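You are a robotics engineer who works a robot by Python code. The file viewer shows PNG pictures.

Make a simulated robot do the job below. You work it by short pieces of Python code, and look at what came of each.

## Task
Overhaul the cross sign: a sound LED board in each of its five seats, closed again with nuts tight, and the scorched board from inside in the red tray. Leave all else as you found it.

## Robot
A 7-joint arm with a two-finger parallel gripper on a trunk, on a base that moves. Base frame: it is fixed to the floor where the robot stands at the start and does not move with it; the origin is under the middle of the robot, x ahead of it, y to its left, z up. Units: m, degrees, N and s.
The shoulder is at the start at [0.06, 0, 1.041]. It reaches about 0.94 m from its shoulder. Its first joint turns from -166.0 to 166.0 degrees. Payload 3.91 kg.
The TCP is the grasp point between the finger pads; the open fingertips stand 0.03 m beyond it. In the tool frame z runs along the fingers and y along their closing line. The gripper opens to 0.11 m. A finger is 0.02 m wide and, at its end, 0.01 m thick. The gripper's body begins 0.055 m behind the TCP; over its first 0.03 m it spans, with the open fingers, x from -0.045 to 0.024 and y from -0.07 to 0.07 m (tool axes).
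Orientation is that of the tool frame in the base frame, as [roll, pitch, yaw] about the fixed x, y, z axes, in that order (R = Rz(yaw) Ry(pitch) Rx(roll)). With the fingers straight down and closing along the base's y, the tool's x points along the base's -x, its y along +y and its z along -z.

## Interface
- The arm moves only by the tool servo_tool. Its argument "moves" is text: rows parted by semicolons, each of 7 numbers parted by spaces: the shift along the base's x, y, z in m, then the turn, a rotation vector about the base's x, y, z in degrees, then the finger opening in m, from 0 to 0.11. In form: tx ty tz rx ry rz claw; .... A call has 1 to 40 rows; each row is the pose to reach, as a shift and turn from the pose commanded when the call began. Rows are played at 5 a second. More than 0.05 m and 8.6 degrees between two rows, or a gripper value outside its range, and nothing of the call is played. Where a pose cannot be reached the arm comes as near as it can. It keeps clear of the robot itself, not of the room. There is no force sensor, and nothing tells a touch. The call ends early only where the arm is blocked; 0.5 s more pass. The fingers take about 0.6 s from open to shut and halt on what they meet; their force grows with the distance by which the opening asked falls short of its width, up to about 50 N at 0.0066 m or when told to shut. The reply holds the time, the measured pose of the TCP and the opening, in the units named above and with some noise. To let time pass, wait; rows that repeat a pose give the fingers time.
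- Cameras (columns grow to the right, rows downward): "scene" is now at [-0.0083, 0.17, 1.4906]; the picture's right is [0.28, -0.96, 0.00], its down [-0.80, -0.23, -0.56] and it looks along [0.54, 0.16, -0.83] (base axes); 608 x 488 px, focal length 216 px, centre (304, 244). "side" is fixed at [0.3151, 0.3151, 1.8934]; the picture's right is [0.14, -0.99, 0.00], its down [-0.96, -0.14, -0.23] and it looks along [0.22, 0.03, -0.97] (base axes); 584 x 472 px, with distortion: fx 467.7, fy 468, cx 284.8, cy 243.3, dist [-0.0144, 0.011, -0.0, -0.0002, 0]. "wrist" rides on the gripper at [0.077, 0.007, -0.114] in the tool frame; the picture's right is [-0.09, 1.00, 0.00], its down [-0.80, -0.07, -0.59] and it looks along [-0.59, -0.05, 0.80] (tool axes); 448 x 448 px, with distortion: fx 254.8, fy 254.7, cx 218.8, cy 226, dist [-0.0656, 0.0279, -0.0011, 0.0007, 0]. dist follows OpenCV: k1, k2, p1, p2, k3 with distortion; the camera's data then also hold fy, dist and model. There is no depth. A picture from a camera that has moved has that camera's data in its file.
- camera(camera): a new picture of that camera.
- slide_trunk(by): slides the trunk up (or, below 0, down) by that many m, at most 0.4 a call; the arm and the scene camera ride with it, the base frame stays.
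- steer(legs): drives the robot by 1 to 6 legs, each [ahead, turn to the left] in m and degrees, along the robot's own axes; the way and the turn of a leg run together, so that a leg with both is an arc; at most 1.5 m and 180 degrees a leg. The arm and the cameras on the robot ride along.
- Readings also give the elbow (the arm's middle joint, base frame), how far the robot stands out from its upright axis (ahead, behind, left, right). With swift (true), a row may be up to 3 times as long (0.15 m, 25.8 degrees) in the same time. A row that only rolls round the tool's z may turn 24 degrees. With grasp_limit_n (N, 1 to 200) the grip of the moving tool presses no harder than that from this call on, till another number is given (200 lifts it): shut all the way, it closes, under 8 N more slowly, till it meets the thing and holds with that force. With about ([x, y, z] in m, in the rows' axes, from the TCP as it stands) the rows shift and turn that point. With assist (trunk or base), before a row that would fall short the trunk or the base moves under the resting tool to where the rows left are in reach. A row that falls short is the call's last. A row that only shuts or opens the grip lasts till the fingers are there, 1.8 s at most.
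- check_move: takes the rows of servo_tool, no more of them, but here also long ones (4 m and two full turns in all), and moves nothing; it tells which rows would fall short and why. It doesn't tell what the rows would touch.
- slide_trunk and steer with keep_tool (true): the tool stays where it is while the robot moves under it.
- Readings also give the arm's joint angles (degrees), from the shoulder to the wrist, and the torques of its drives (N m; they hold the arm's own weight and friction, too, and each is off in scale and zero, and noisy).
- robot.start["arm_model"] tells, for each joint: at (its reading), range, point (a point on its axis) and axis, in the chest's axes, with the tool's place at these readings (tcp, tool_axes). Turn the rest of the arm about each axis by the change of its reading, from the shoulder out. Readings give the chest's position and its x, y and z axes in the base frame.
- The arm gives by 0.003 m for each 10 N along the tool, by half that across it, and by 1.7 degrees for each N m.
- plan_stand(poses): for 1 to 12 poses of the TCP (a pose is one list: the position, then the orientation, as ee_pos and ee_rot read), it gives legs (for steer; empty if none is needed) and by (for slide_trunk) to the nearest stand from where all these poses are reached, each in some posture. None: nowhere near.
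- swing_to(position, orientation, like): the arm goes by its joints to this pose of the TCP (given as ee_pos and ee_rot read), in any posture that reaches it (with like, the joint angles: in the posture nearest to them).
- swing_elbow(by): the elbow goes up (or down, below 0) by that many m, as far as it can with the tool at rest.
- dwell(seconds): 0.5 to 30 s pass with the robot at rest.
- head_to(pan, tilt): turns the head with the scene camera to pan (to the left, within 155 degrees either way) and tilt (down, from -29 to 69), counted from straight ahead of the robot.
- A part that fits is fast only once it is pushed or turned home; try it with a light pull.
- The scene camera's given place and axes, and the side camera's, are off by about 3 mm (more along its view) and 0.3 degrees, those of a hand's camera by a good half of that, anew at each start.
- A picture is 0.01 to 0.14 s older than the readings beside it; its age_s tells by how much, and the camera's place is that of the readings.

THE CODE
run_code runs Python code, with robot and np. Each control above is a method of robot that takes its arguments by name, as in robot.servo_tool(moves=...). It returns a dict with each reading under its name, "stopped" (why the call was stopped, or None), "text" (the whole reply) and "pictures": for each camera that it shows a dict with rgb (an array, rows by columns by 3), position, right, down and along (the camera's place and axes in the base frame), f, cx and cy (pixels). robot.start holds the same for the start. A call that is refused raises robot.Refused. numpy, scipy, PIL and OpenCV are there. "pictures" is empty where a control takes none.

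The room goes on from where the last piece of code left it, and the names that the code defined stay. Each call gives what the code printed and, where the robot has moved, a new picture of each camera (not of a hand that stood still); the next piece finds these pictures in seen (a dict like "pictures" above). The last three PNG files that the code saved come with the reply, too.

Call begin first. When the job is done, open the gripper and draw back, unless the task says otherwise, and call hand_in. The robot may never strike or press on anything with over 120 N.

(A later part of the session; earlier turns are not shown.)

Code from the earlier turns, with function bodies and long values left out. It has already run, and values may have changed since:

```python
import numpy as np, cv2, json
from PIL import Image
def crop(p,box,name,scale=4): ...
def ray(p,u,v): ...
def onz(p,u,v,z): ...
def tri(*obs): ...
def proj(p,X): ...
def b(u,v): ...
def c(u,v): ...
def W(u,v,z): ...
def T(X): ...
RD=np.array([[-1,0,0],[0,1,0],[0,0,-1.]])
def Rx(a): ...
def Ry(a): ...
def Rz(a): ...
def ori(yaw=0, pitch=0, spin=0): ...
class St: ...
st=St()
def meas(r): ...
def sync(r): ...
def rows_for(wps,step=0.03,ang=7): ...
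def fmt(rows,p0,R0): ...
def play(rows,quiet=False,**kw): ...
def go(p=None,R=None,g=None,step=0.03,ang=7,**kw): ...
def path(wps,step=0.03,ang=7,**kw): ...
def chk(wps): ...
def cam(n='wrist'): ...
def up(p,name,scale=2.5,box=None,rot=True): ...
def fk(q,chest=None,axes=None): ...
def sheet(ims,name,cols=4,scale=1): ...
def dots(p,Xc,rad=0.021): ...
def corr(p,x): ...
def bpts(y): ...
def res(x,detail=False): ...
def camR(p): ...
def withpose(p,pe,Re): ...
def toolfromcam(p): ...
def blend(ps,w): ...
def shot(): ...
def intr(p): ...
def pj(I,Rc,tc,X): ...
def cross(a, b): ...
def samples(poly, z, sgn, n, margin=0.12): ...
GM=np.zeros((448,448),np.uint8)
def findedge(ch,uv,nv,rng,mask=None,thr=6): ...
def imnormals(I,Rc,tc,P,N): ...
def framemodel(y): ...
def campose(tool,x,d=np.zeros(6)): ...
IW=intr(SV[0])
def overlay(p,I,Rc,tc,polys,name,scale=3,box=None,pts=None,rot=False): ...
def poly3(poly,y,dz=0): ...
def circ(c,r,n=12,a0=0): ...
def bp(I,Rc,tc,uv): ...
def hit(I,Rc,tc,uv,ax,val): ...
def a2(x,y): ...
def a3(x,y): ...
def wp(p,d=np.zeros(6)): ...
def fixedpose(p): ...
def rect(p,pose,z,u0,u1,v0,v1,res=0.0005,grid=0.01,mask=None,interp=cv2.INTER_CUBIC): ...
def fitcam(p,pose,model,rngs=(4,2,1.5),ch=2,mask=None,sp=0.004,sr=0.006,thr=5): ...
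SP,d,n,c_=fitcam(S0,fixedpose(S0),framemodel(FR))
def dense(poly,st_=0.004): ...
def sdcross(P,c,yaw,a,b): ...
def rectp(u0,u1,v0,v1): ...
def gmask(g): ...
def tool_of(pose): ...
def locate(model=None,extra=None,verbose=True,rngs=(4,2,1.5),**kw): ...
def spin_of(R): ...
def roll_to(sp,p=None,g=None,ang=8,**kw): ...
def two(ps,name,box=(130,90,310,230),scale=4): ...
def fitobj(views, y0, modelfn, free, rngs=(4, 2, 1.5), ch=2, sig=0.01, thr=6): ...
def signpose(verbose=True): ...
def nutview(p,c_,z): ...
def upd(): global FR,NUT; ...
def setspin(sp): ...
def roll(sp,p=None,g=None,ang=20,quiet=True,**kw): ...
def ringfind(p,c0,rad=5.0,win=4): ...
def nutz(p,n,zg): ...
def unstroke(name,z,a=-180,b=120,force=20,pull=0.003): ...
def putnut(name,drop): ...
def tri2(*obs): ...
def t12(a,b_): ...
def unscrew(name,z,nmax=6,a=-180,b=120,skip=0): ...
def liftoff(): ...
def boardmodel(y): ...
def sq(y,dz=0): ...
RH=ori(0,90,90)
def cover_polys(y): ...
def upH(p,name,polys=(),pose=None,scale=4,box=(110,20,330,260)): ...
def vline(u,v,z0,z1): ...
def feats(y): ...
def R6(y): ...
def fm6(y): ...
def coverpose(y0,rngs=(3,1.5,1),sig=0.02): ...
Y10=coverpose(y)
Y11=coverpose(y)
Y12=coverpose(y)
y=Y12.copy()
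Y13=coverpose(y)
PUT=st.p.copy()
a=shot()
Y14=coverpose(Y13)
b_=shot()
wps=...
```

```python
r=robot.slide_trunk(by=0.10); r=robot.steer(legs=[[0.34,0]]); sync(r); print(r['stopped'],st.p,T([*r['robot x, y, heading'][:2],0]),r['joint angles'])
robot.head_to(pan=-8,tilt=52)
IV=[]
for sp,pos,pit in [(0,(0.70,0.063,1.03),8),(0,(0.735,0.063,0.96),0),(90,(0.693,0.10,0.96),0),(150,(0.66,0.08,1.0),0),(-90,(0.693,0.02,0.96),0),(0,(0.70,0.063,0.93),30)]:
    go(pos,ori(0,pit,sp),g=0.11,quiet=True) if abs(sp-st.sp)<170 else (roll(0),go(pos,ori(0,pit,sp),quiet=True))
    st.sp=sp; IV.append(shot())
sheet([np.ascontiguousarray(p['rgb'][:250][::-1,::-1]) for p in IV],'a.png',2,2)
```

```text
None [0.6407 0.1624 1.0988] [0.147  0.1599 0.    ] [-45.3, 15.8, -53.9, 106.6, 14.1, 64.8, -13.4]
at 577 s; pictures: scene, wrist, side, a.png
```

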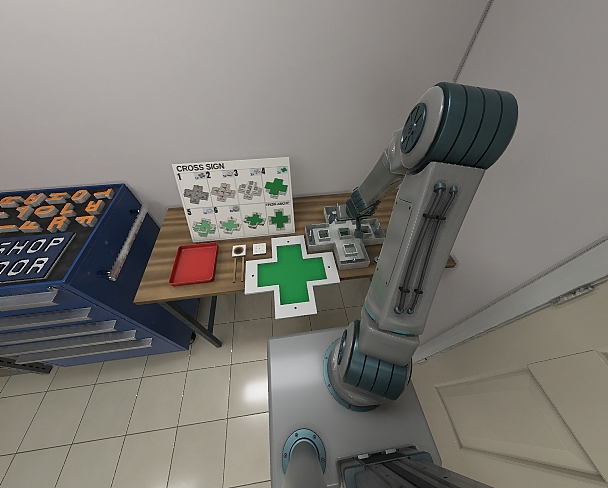

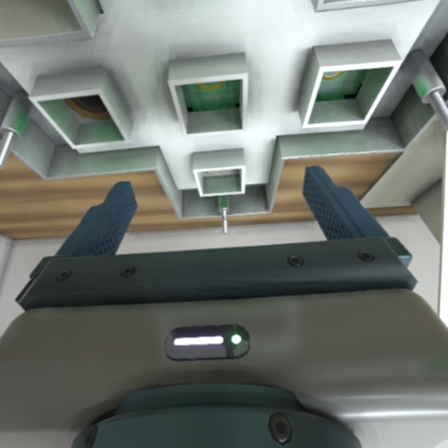

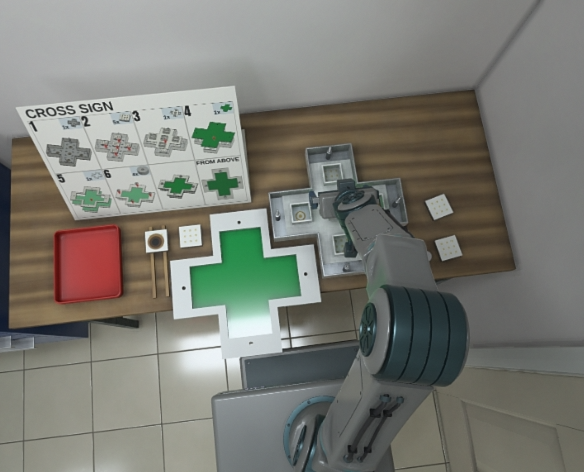

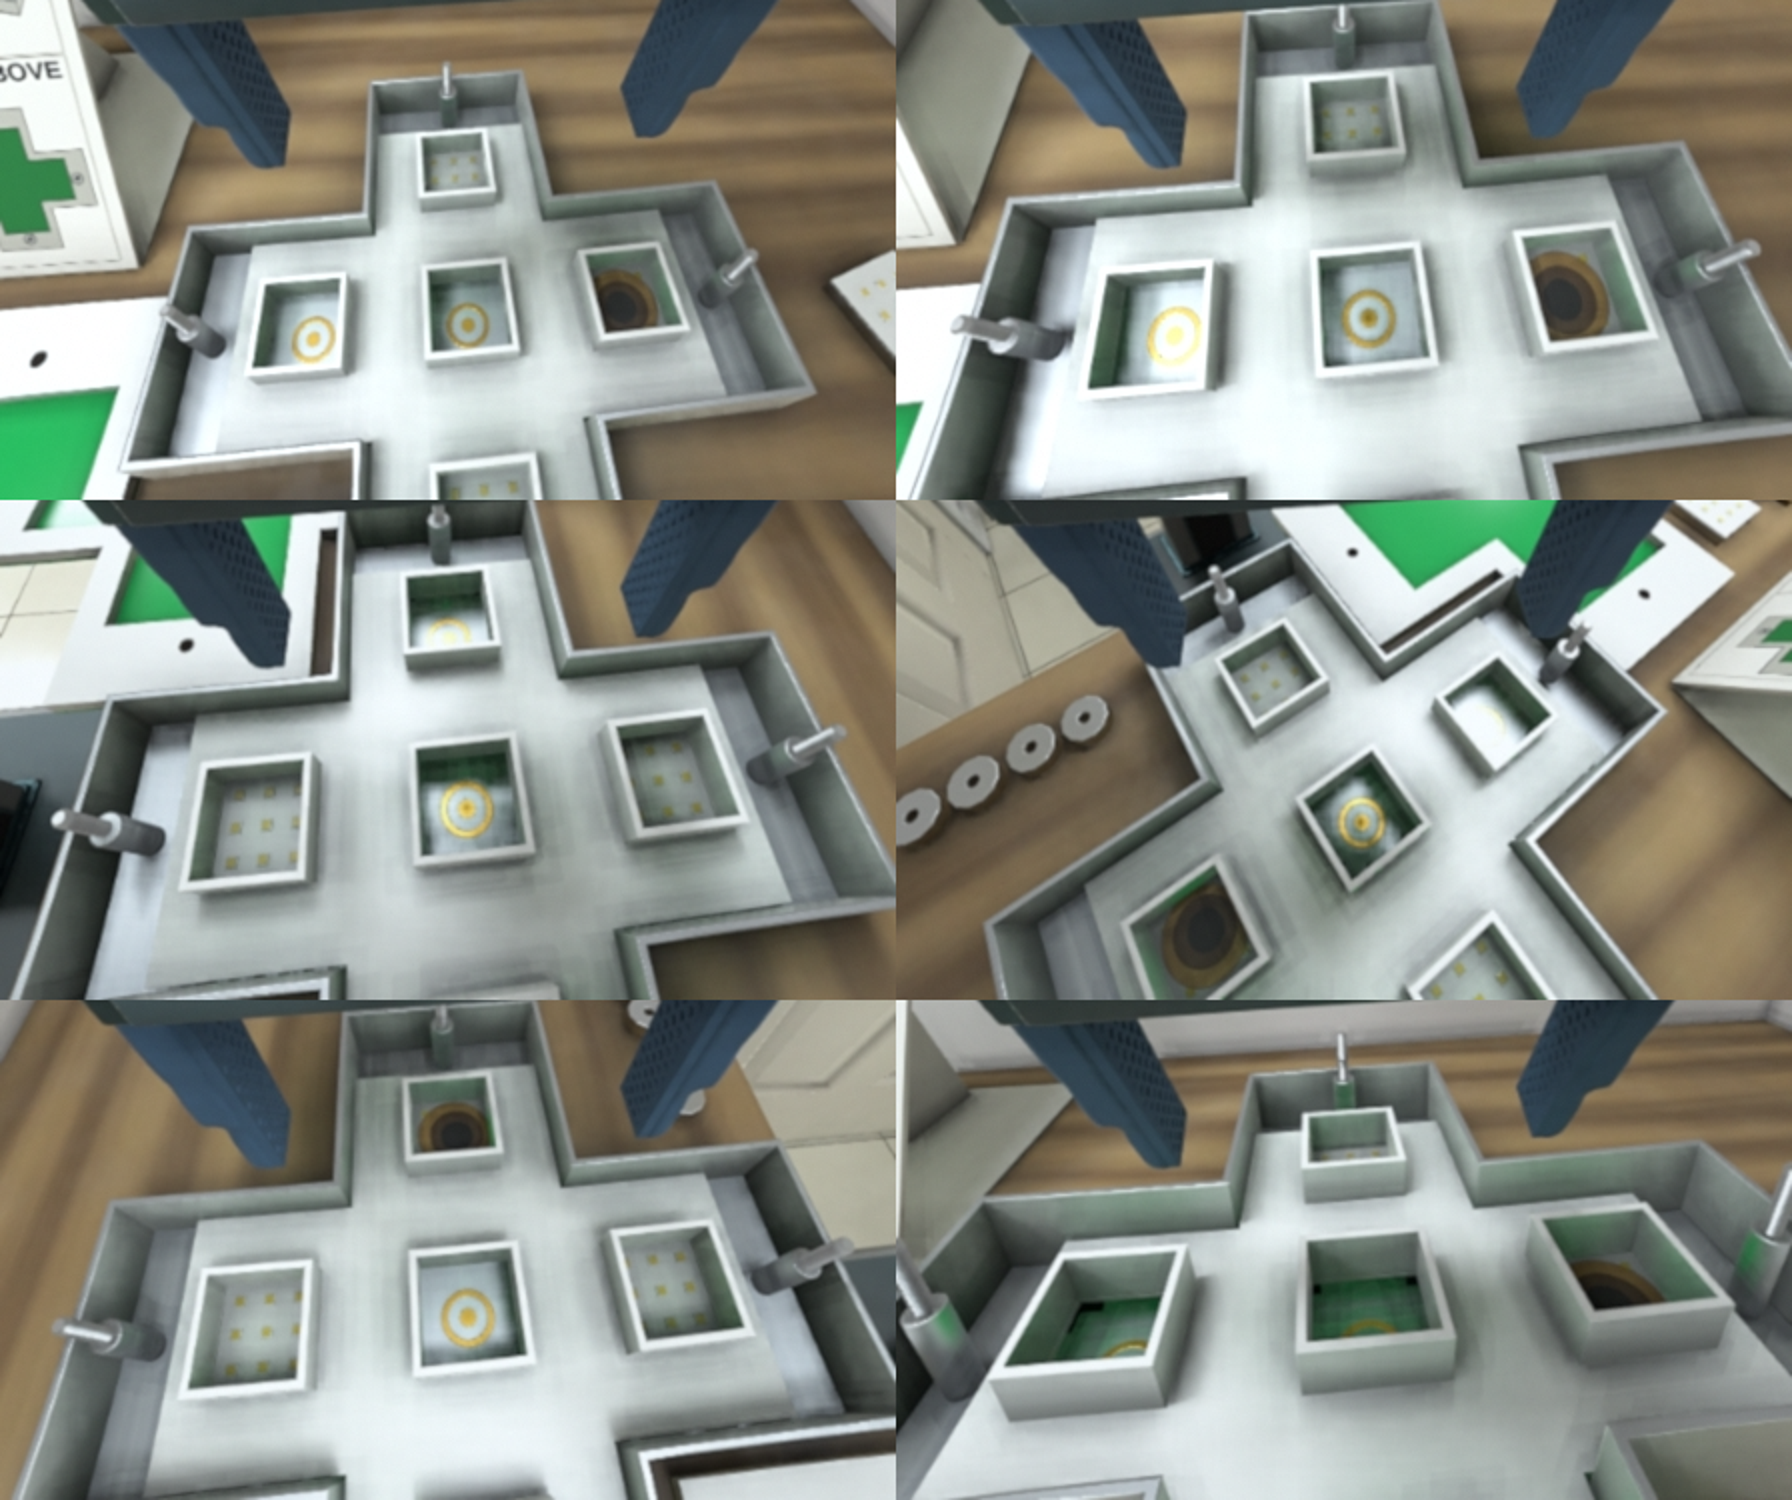

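```python
def sqp(h): return np.array([(h,-h),(h,h),(-h,h),(-h,-h)])
SE=[(0,0),(1,0),(0,1),(-1,0),(0,-1)]
def reflmodel(y): # u v z yaw inner outer pitch
    Ps=[];Ns=[]
    for i,j in SE:
        o=np.array([i*y[6],j*y[6],0])
        P,N=samples(sqp(y[4]),0,-1,5,0.2);Ps.append(P+o);Ns.append(N)
        P,N=samples(sqp(y[5]),0,1,4,0.2);Ps.append(P+o);Ns.append(N)
    R=Rz(np.degrees(y[3])); return np.vstack(Ps)@R.T+y[:3],np.vstack(Ns)@R.T
def housemodel(y): # u v z yaw a b wall
    P1_,N1=samples(cross(y[4],y[5]),0,1,7);P2_,N2=samples(cross(y[4]-y[6],y[5]-y[6]),0,-1,7); R=Rz(np.degrees(y[3]))
    return np.vstack([P1_,P2_])@R.T+y[:3],np.vstack([N1,N2])@R.T
views=[(p,wp(p),GM) for p in IV]
print(tri2((IV[1],wp(IV[1]),(448-(1311-896)/2-.5,250-250/2-.5)),(IV[5],wp(IV[5]),(448-(1301-896)/2-.5,250-(1234-1000)/2-.5))))
print('plate',tri2((IV[1],wp(IV[1]),(448-(1606-896)/2-.5,250-176/2-.5)),(IV[5],wp(IV[5]),(448-(1635-896)/2-.5,250-(1195-1000)/2-.5))))
print('plate',tri2((IV[1],wp(IV[1]),(448-(1098-896)/2-.5,250-219/2-.5)),(IV[5],wp(IV[5]),(448-(1066-896)/2-.5,250-(1241-1000)/2-.5))))
RF,n_,c_=fitobj(views,[0.693,0.0625,0.856,0.005,0.020,0.023,0.085],reflmodel,range(7),rngs=(4,3,2,1.5),ch=1); print(RF*1000,n_,c_)
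HS,n_,c_=fitobj(views,[0.693,0.0625,0.8605,0.005,0.055,0.155,0.003],housemodel,range(7),rngs=(3,2,1.5),ch=2); print(HS*1000,n_,c_)
def reflpolys(y): return [poly3(sqp(h)+np.array([i,j])*y[6],y) for i,j in SE for h in y[4:6]]
overlay(IV[1],IW,*wp(IV[1]),reflpolys(RF)+[poly3(cross(HS[4],HS[5]),HS)],'a.png',3,(0,0,448,250),rot=True);
```

```text
(array([0.7148, 0.0854, 0.8594]), [0.0005, 0.0005])
plate (array([ 0.7432, -0.0609,  0.8377]), [0.0006, 0.0006])
plate (array([0.7416, 0.1862, 0.8395]), [0.0006, 0.0006])
[692.5799  62.1549 858.2685   6.2697  19.7136  22.9935  85.6344] 763 497.34157040493824
[692.486   62.2355 860.4435   5.8913  54.9526 154.5435   3.1942] 483 428.3954910657716
at 577 s; pictures: a.png
```

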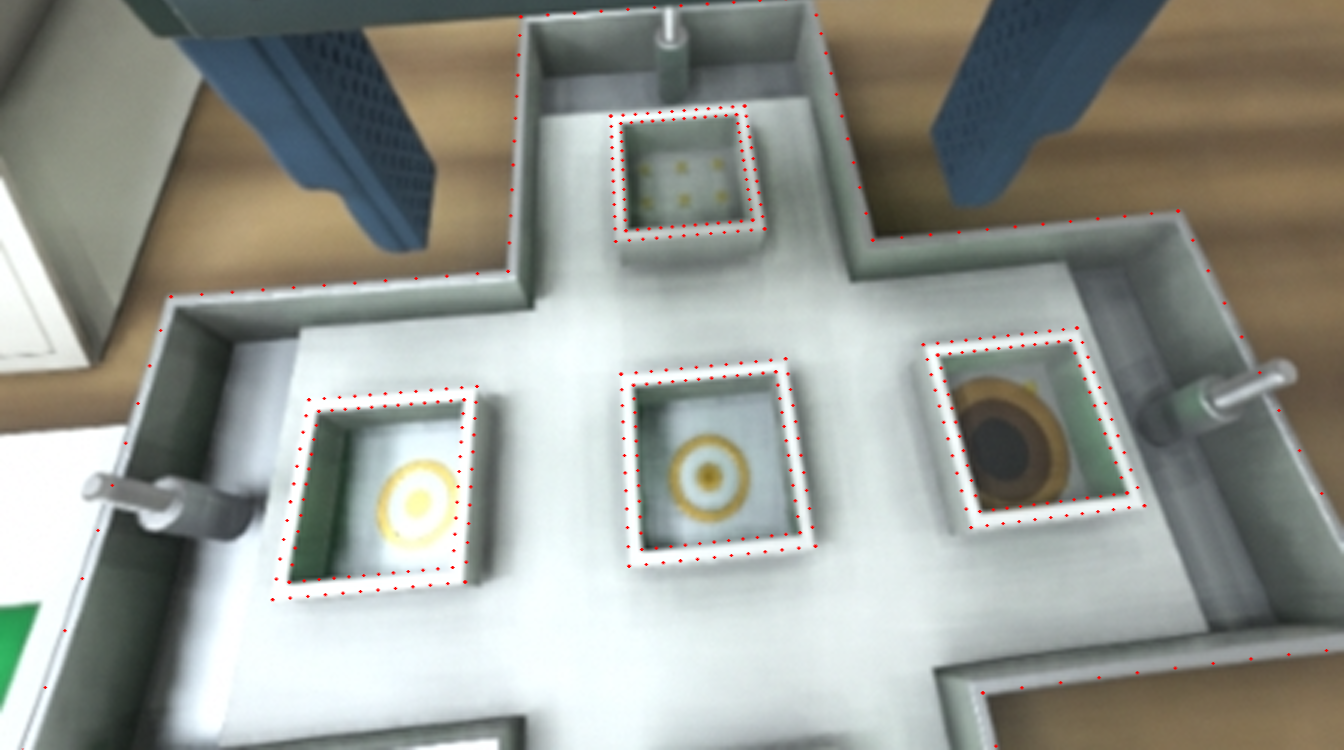

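```python
yawS=np.degrees(RF[3]); RS=Rz(yawS)@RD
go((RF[0],RF[1],0.94),RS,0.06); st.sp=yawS
chk([((RF[0],RF[1],0.96),RS),((0.842,-0.165,0.96),RS),((0.842,-0.165,0.855),RS)])
def both(yh,yr=None):
    P,N=housemodel(yh)
    if yr is not None:
        P2_,N2_=reflmodel(yr); P=np.vstack([P,P2_]);N=np.vstack([N,N2_])
    return P,N
go((RF[0],RF[1],0.90),step=0.015); q=locate(both(HS,RF),rngs=(3,2,1.5),ch=1)
overlay(q,IW,*q['pose'],reflpolys(RF)+[poly3(cross(HS[4],HS[5]),HS)],'a.png',3,(0,0,448,250),rot=True);
```

```text
t579 at [0.6921 0.0631 0.9421] err [-0.5  1.   2.1] [-0.2  0.2  0. ] g 0.0602 q [-15.9, 35.5, -36.8, 105.4, 27.5, 48.5, -34.5] tq [0.16, -17.33, -3.34, -5.46, 0.12, -0.09, -0.04]
every row is in reach
t580 at [0.6922 0.0624 0.9004] err [-0.4  0.2  0.4] [-0.2  0.2  0. ] g 0.0602 q [-13.4, 39.3, -33.6, 106.5, 30.3, 43.6, -36.8] tq [-0.04, -18.63, -3.66, -5.28, 0.09, -0.07, -0.01]
true-cmd [-0.27 -0.73  0.8 ] [-0.11  0.16  0.05] meas-cmd [-0.35  0.21  0.4 ] n 160 cost 88
at 580 s; pictures: scene, wrist, side, a.png
```

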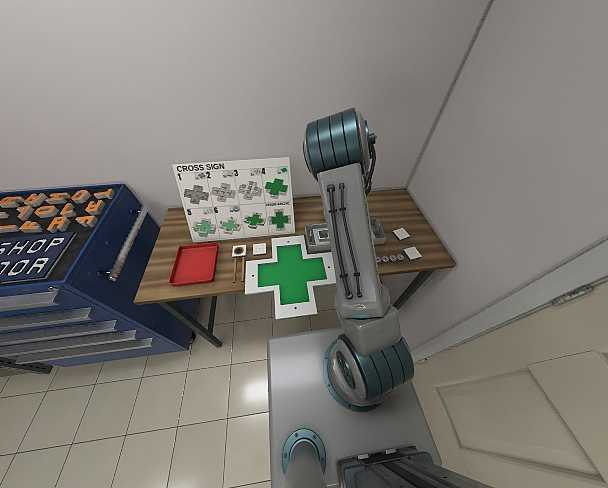

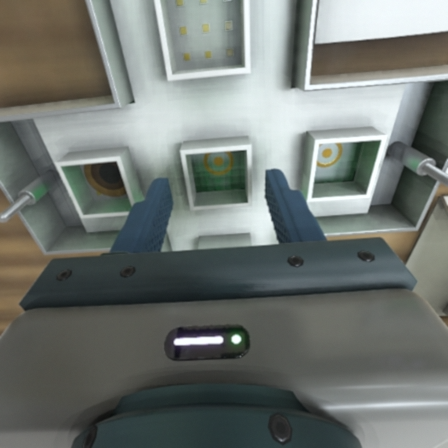

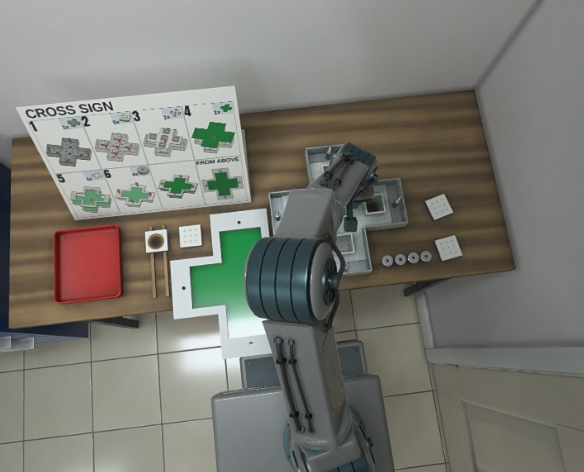

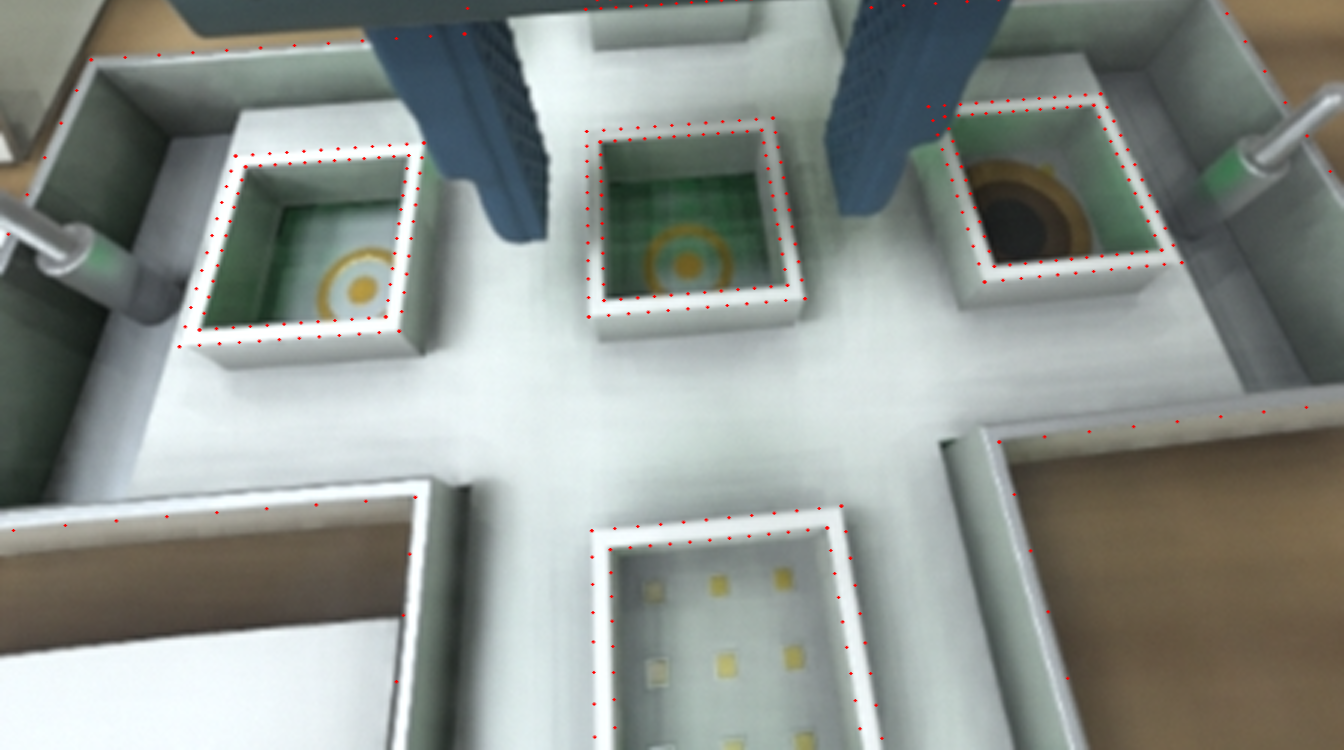

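```python
go((RF[0]+0.0003,RF[1]+0.0006,0.8745),step=0.008); q0=locate(both(HS,RF),rngs=(3,2,1.5),ch=1)
go(g=0,grasp_limit_n=20); q1=locate(both(HS,RF),rngs=(3,2,1.5),ch=1); RG=st.p.copy()
go(st.p+[0,0,0.006],step=0.002); q2=locate(both(HS),rngs=(3,2,1.5),ch=1)
go(st.p+[0,0,0.024],step=0.004); q3=locate(both(HS),rngs=(3,2,1.5),ch=1)
sheet([np.ascontiguousarray(p['rgb'][:250][::-1,::-1]) for p in (q0,q1,q2,q3)],'a.png',2,2)
```

```text
t581 at [0.6923 0.0639 0.8743] err [-0.6  1.1 -0.2] [-0.2  0.2  0. ] g 0.0602 q [-12.0, 41.8, -31.4, 106.8, 32.1, 40.6, -37.9] tq [0.13, -18.53, -3.5, -5.04, 0.11, -0.06, -0.04]
true-cmd [ 0.19 -0.11  0.21] [-0.09  0.1   0.02] meas-cmd [-0.55  1.13 -0.2 ] n 129 cost 64
t582 at [0.6924 0.0639 0.8742] err [-0.5  1.1 -0.3] [-0.2  0.1  0. ] g 0.0454 q [-11.9, 41.8, -31.4, 106.8, 32.1, 40.6, -38.0] tq [-0.3, -18.6, -3.37, -4.87, 0.12, -0.14, -0.02]
true-cmd [ 0.58 -0.91 -0.11] [-0.05  0.13 -0.05] meas-cmd [-0.46  1.11 -0.3 ] n 114 cost 41
t583 at [0.6916 0.0636 0.8791] err [-1.3  0.8 -1.4] [-0.2  0.1 -0.1] g 0.0454 q [-12.3, 41.1, -31.8, 106.9, 31.6, 41.1, -37.5] tq [-0.87, -18.88, -3.95, -5.41, -0.04, 0.06, 0.02]
true-cmd [-0.78  0.71 -0.95] [-0.2   0.11 -0.04] meas-cmd [-1.26  0.81 -1.4 ] n 19 cost 10
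t584 at [0.6937 0.065  0.9052] err [0.8 2.2 0.7] [-0.2  0.1  0. ] g 0.0454 q [-13.5, 38.6, -33.3, 106.4, 29.5, 43.9, -35.8] tq [-0.66, -19.12, -4.22, -5.35, -0.07, 0.07, 0.03]
true-cmd [ 0.75  1.45 -0.33] [-0.19  0.1  -0.05] meas-cmd [0.77 2.23 0.7 ] n 38 cost 28
at 585 s; pictures: scene, wrist, side, a.png
```

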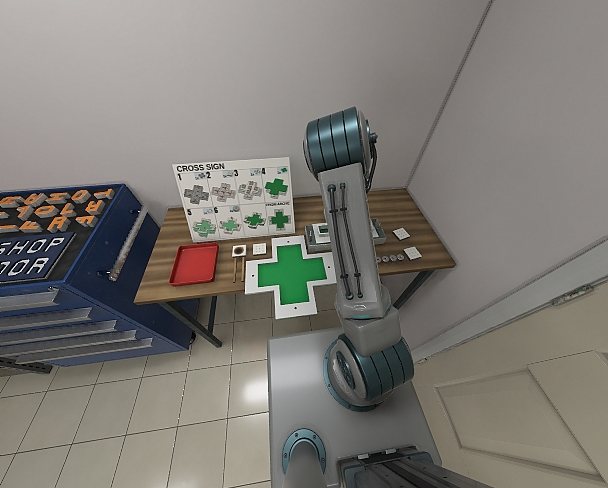

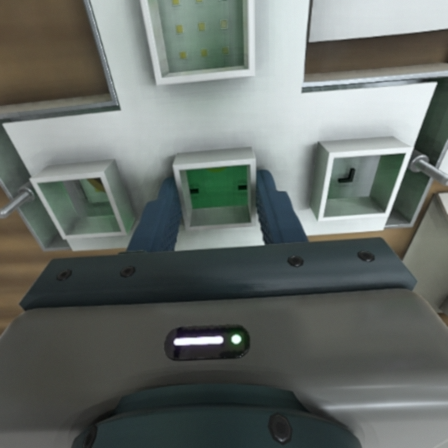

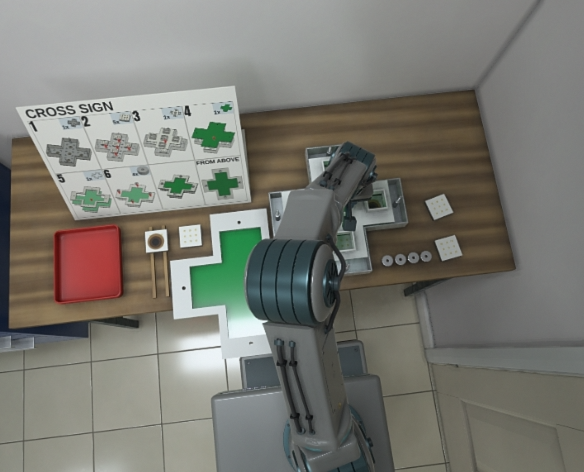

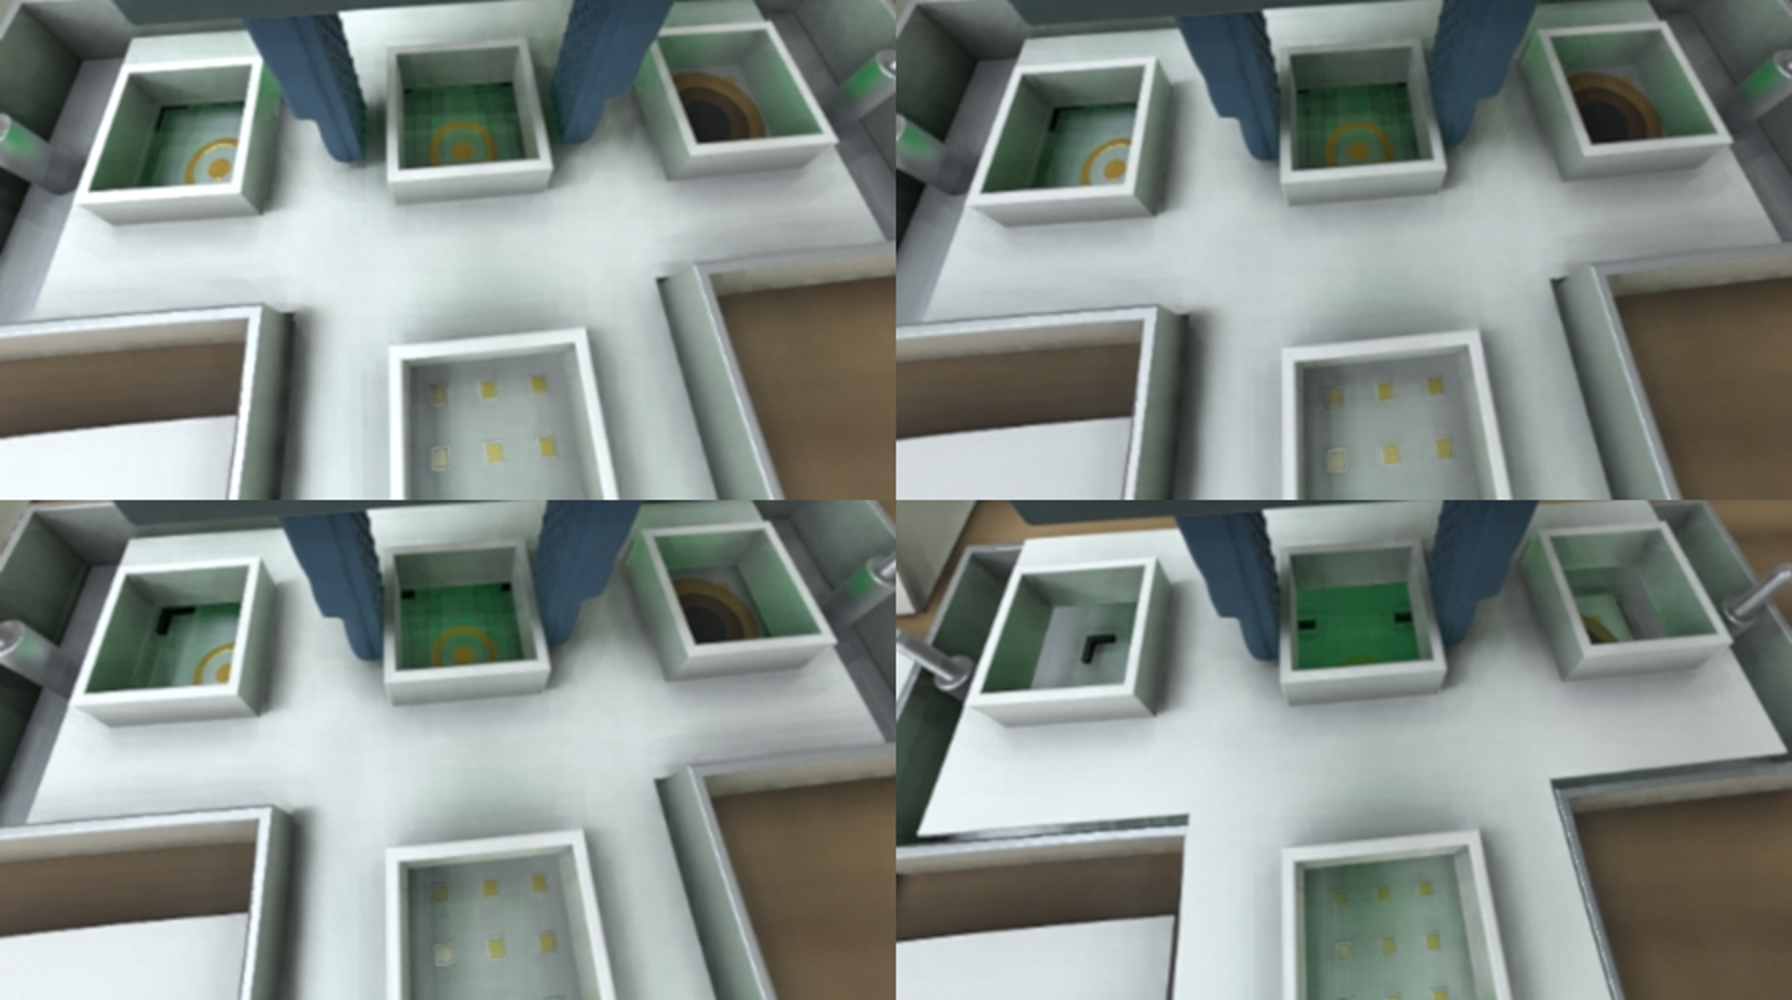

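```python
go((st.p[0],st.p[1],0.96),step=0.01)
go((0.838,-0.165,0.96),RD,step=0.02); go((0.838,-0.165,0.90),step=0.012); q=shot()
print(T(st.last['elbow']))
Image.fromarray(rect(cam('side'),SP,0.865,0.5,1.02,-0.36,0.26,0.0006,0.05)).save('a.png')
up(q,'b.png',3)
```

```text
t586 at [0.692  0.0638 0.9605] err [-0.9  1.   0.5] [-0.2  0.2  0. ] g 0.0454 q [-16.6, 33.6, -37.6, 104.6, 25.8, 50.7, -33.1] tq [-0.42, -17.17, -3.88, -6.28, -0.02, 0.05, 0.05]
t590 at [ 0.8386 -0.1632  0.959 ] err [ 0.6  1.8 -1. ] [-0.   0.  -0.1] g 0.0454 q [18.4, 66.7, -32.1, 36.6, 29.5, 81.5, -36.5] tq [-0.22, -27.81, -3.19, -6.65, -0.06, -0.06, -0.03]
t591 at [ 0.8371 -0.1625  0.902 ] err [-0.9  2.5  2. ] [-0.   0.  -0.1] g 0.0454 q [17.6, 69.3, -30.7, 41.2, 29.7, 74.7, -37.5] tq [0.04, -27.69, -3.56, -6.93, -0.02, 0.08, 0.05]
[0.5494 0.0335 1.1674]
at 591 s; pictures: scene, wrist, side, a.png, b.png
```

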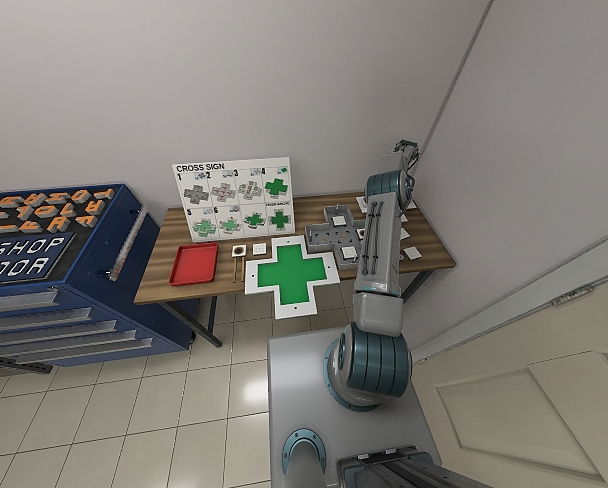

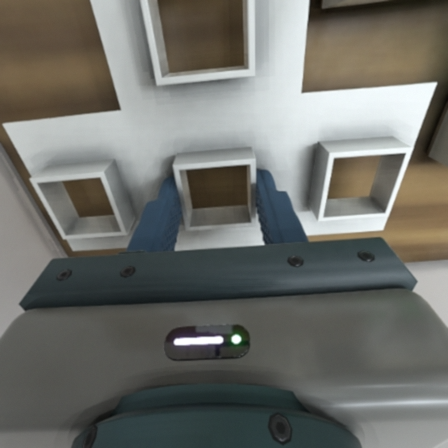

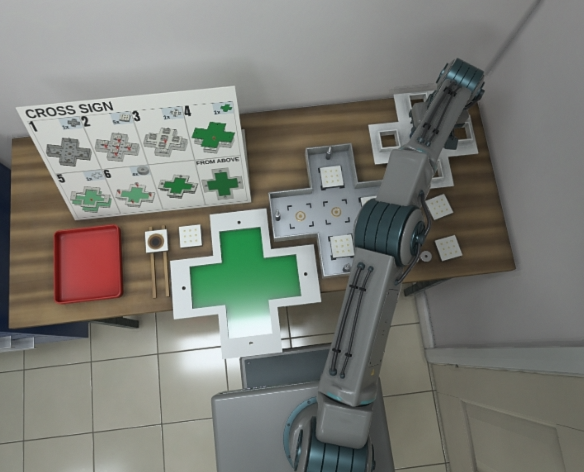

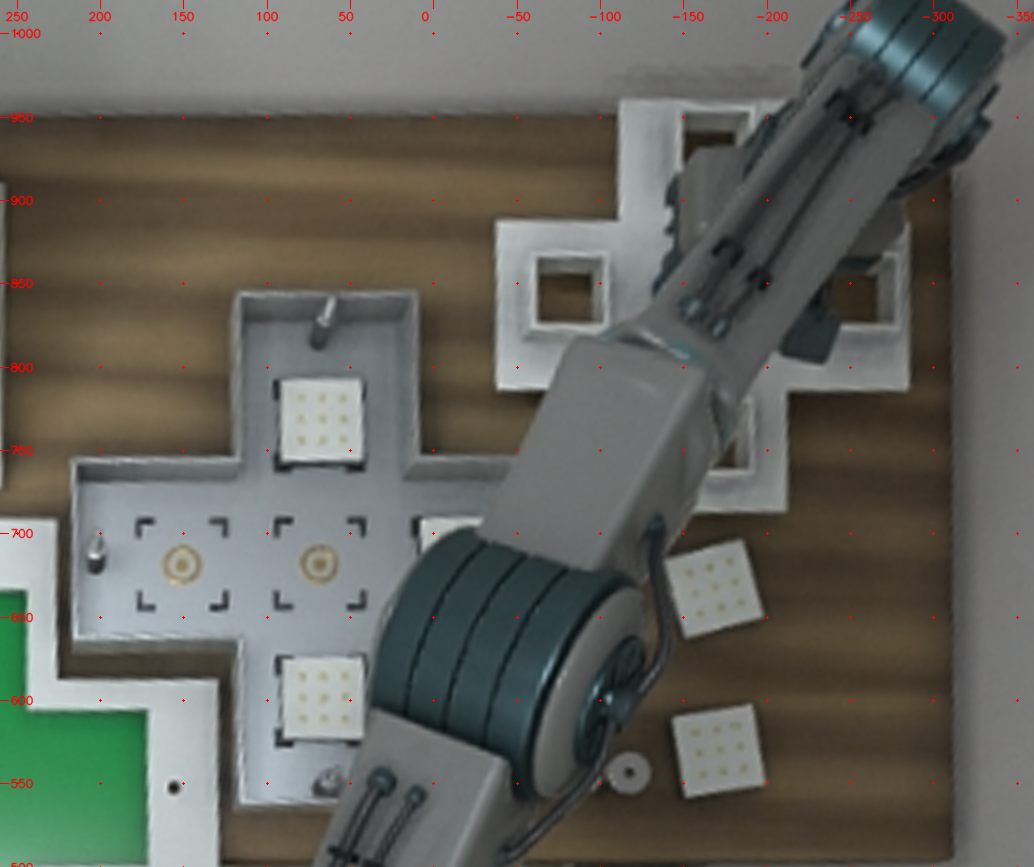

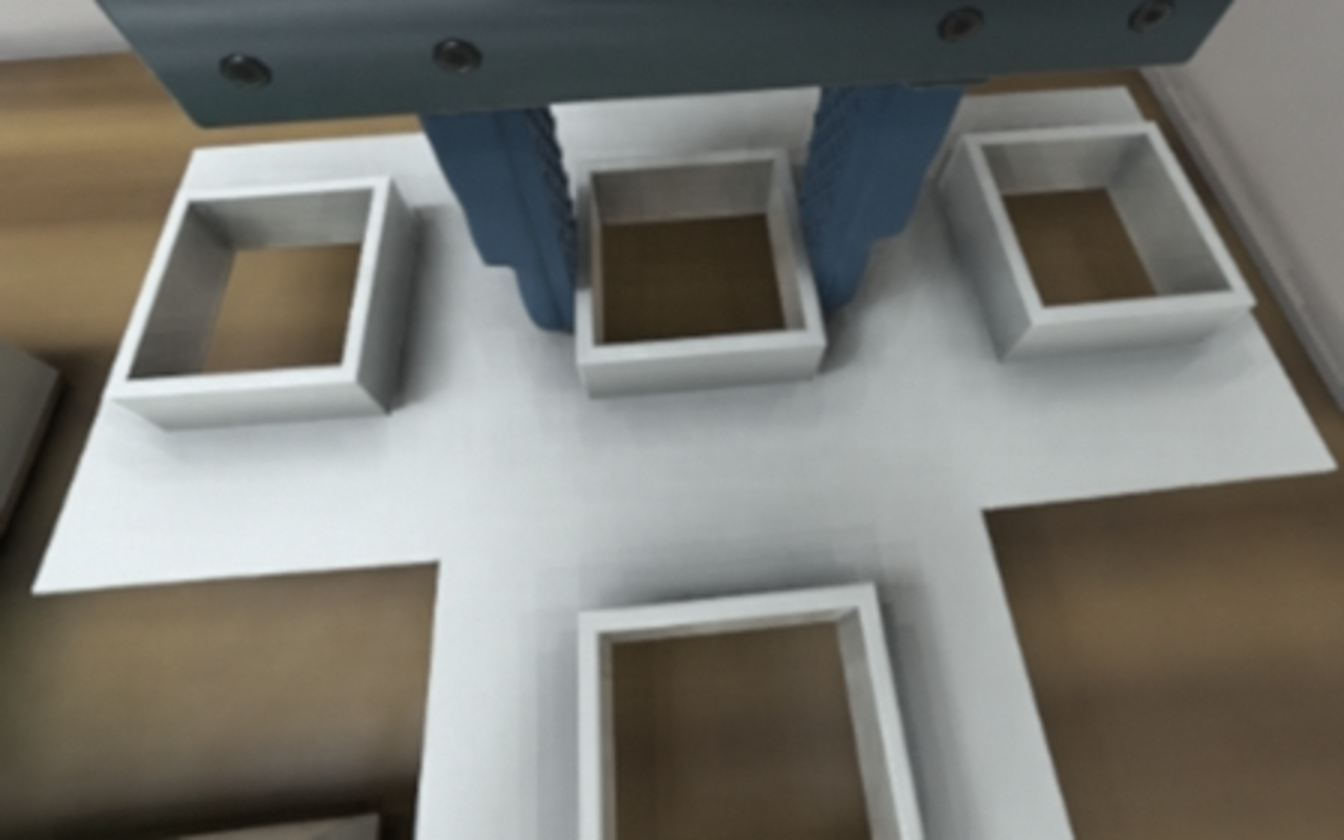

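```python
go((0.842,-0.165,0.87),step=0.008)
for z in (0.864,0.861,0.859,0.8575):
    r=go((0.842,-0.165,z),step=0.002)
a=shot()
```

```text
t592 at [ 0.8419 -0.164   0.869 ] err [-0.1  1.  -1. ] [-0.1  0.  -0.1] g 0.0454 q [18.4, 72.7, -30.0, 38.7, 29.8, 73.3, -36.9] tq [0.21, -28.23, -3.15, -6.97, 0.01, -0.02, 0.03]
t593 at [ 0.842  -0.163   0.8644] err [0.  2.  0.4] [-0.   0.  -0.1] g 0.0454 q [18.4, 73.1, -29.8, 39.0, 29.8, 72.8, -37.0] tq [-0.3, -28.22, -3.29, -7.07, 0.01, -0.03, 0.03]
t594 at [ 0.8427 -0.1627  0.8601] err [ 0.7  2.3 -0.9] [-0.   0.  -0.1] g 0.0454 q [18.4, 73.4, -29.7, 38.9, 29.8, 72.5, -36.9] tq [0.06, -28.59, -3.13, -6.68, 0.04, -0.03, 0.0]
t594 at [ 0.843  -0.164   0.8581] err [ 1.   1.  -0.9] [-0.   0.  -0.1] g 0.0454 q [18.4, 73.5, -29.7, 38.8, 29.8, 72.4, -36.9] tq [0.03, -28.52, -3.11, -6.8, 0.04, -0.02, 0.0]
t595 at [ 0.8425 -0.1646  0.8582] err [0.5 0.4 0.7] [-0.   0.  -0.1] g 0.0454 q [18.4, 73.6, -29.6, 38.9, 29.8, 72.3, -37.0] tq [0.25, -27.88, -3.47, -6.92, -0.01, 0.06, 0.03]
at 595 s; pictures: scene, wrist, side
```

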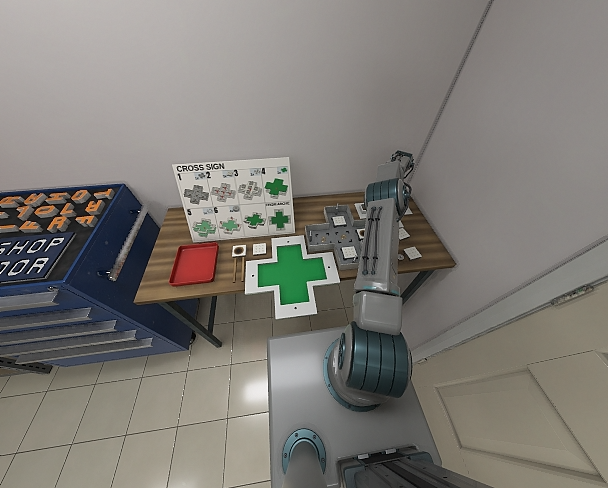

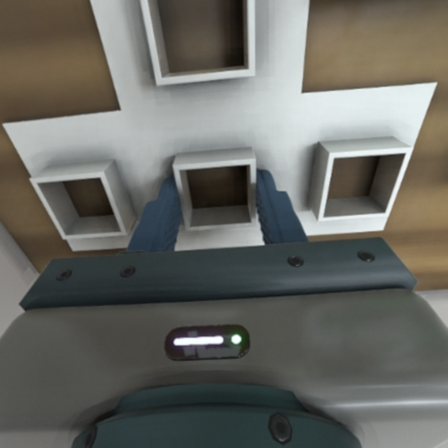

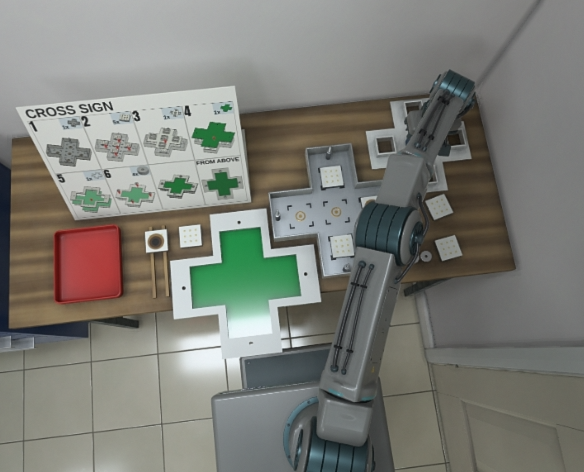

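```python
go(g=0.06); b_=shot(); RPUT=st.p.copy()
go((0.842,-0.165,0.93),step=0.015,quiet=True); RV=shot()
go((0.76,-0.02,0.97),quiet=True,g=0.11); st.sp=0
JV=[]
for sp,pos,pit in [(0,(0.74,0.063,0.95),0),(0,(0.69,0.063,0.93),0),(90,(0.693,0.13,0.94),0),(90,(0.693,0.03,0.93),0),(170,(0.66,0.063,0.95),0),(0,(0.70,0.063,0.93),25),(-90,(0.693,0.0,0.94),0),(-90,(0.693,0.10,0.93),0)]:
    if pit==0: roll(sp,pos)
    else: roll(sp,pos); go(pos,ori(0,pit,sp),quiet=True)
    JV.append(shot())
    if pit: go(pos,ori(0,0,sp),quiet=True)
sheet([np.ascontiguousarray(p['rgb'][:250][::-1,::-1]) for p in [a,b_]+JV],'a.png',2,1.8)
```

```text
t596 at [ 0.8426 -0.1648  0.858 ] err [0.6 0.2 0.5] [-0.   0.  -0.1] g 0.0596 q [18.5, 73.7, -29.6, 38.7, 29.8, 72.4, -36.9] tq [-0.11, -27.43, -3.08, -6.2, 0.02, -0.02, 0.0]
at 618 s; pictures: scene, wrist, side
```

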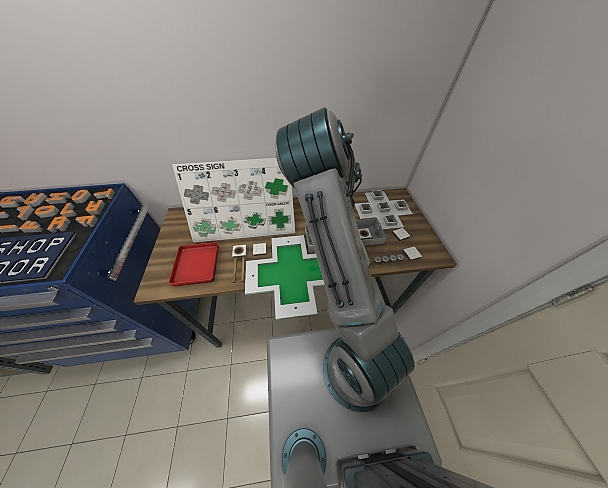

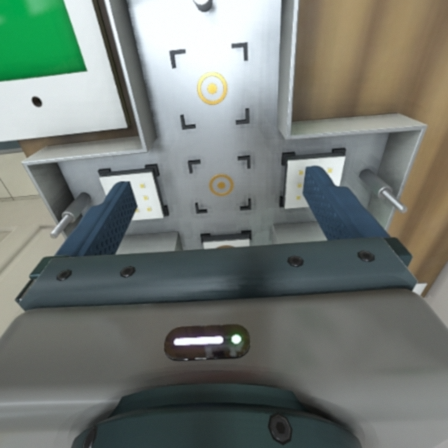

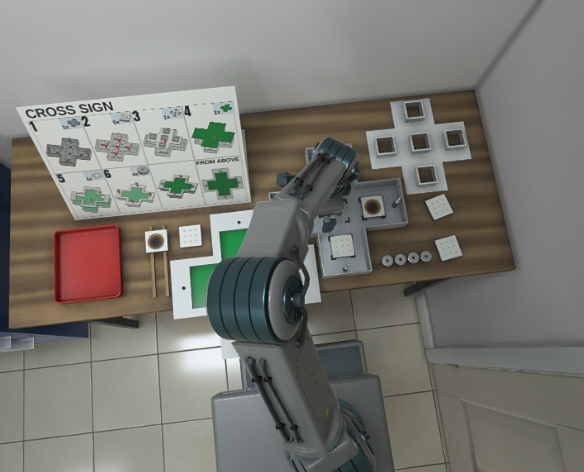

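```python
fl=lambda p: np.ascontiguousarray(p['rgb'][:250][::-1,::-1])
sheet([fl(p) for p in JV[:4]],'a.png',2,2); sheet([fl(p) for p in JV[4:]],'b.png',2,2)
sheet([fl(p) for p in (a,b_)],'c.png',2,1.5)
```

```text
at 618 s; pictures: a.png, b.png, c.png
```

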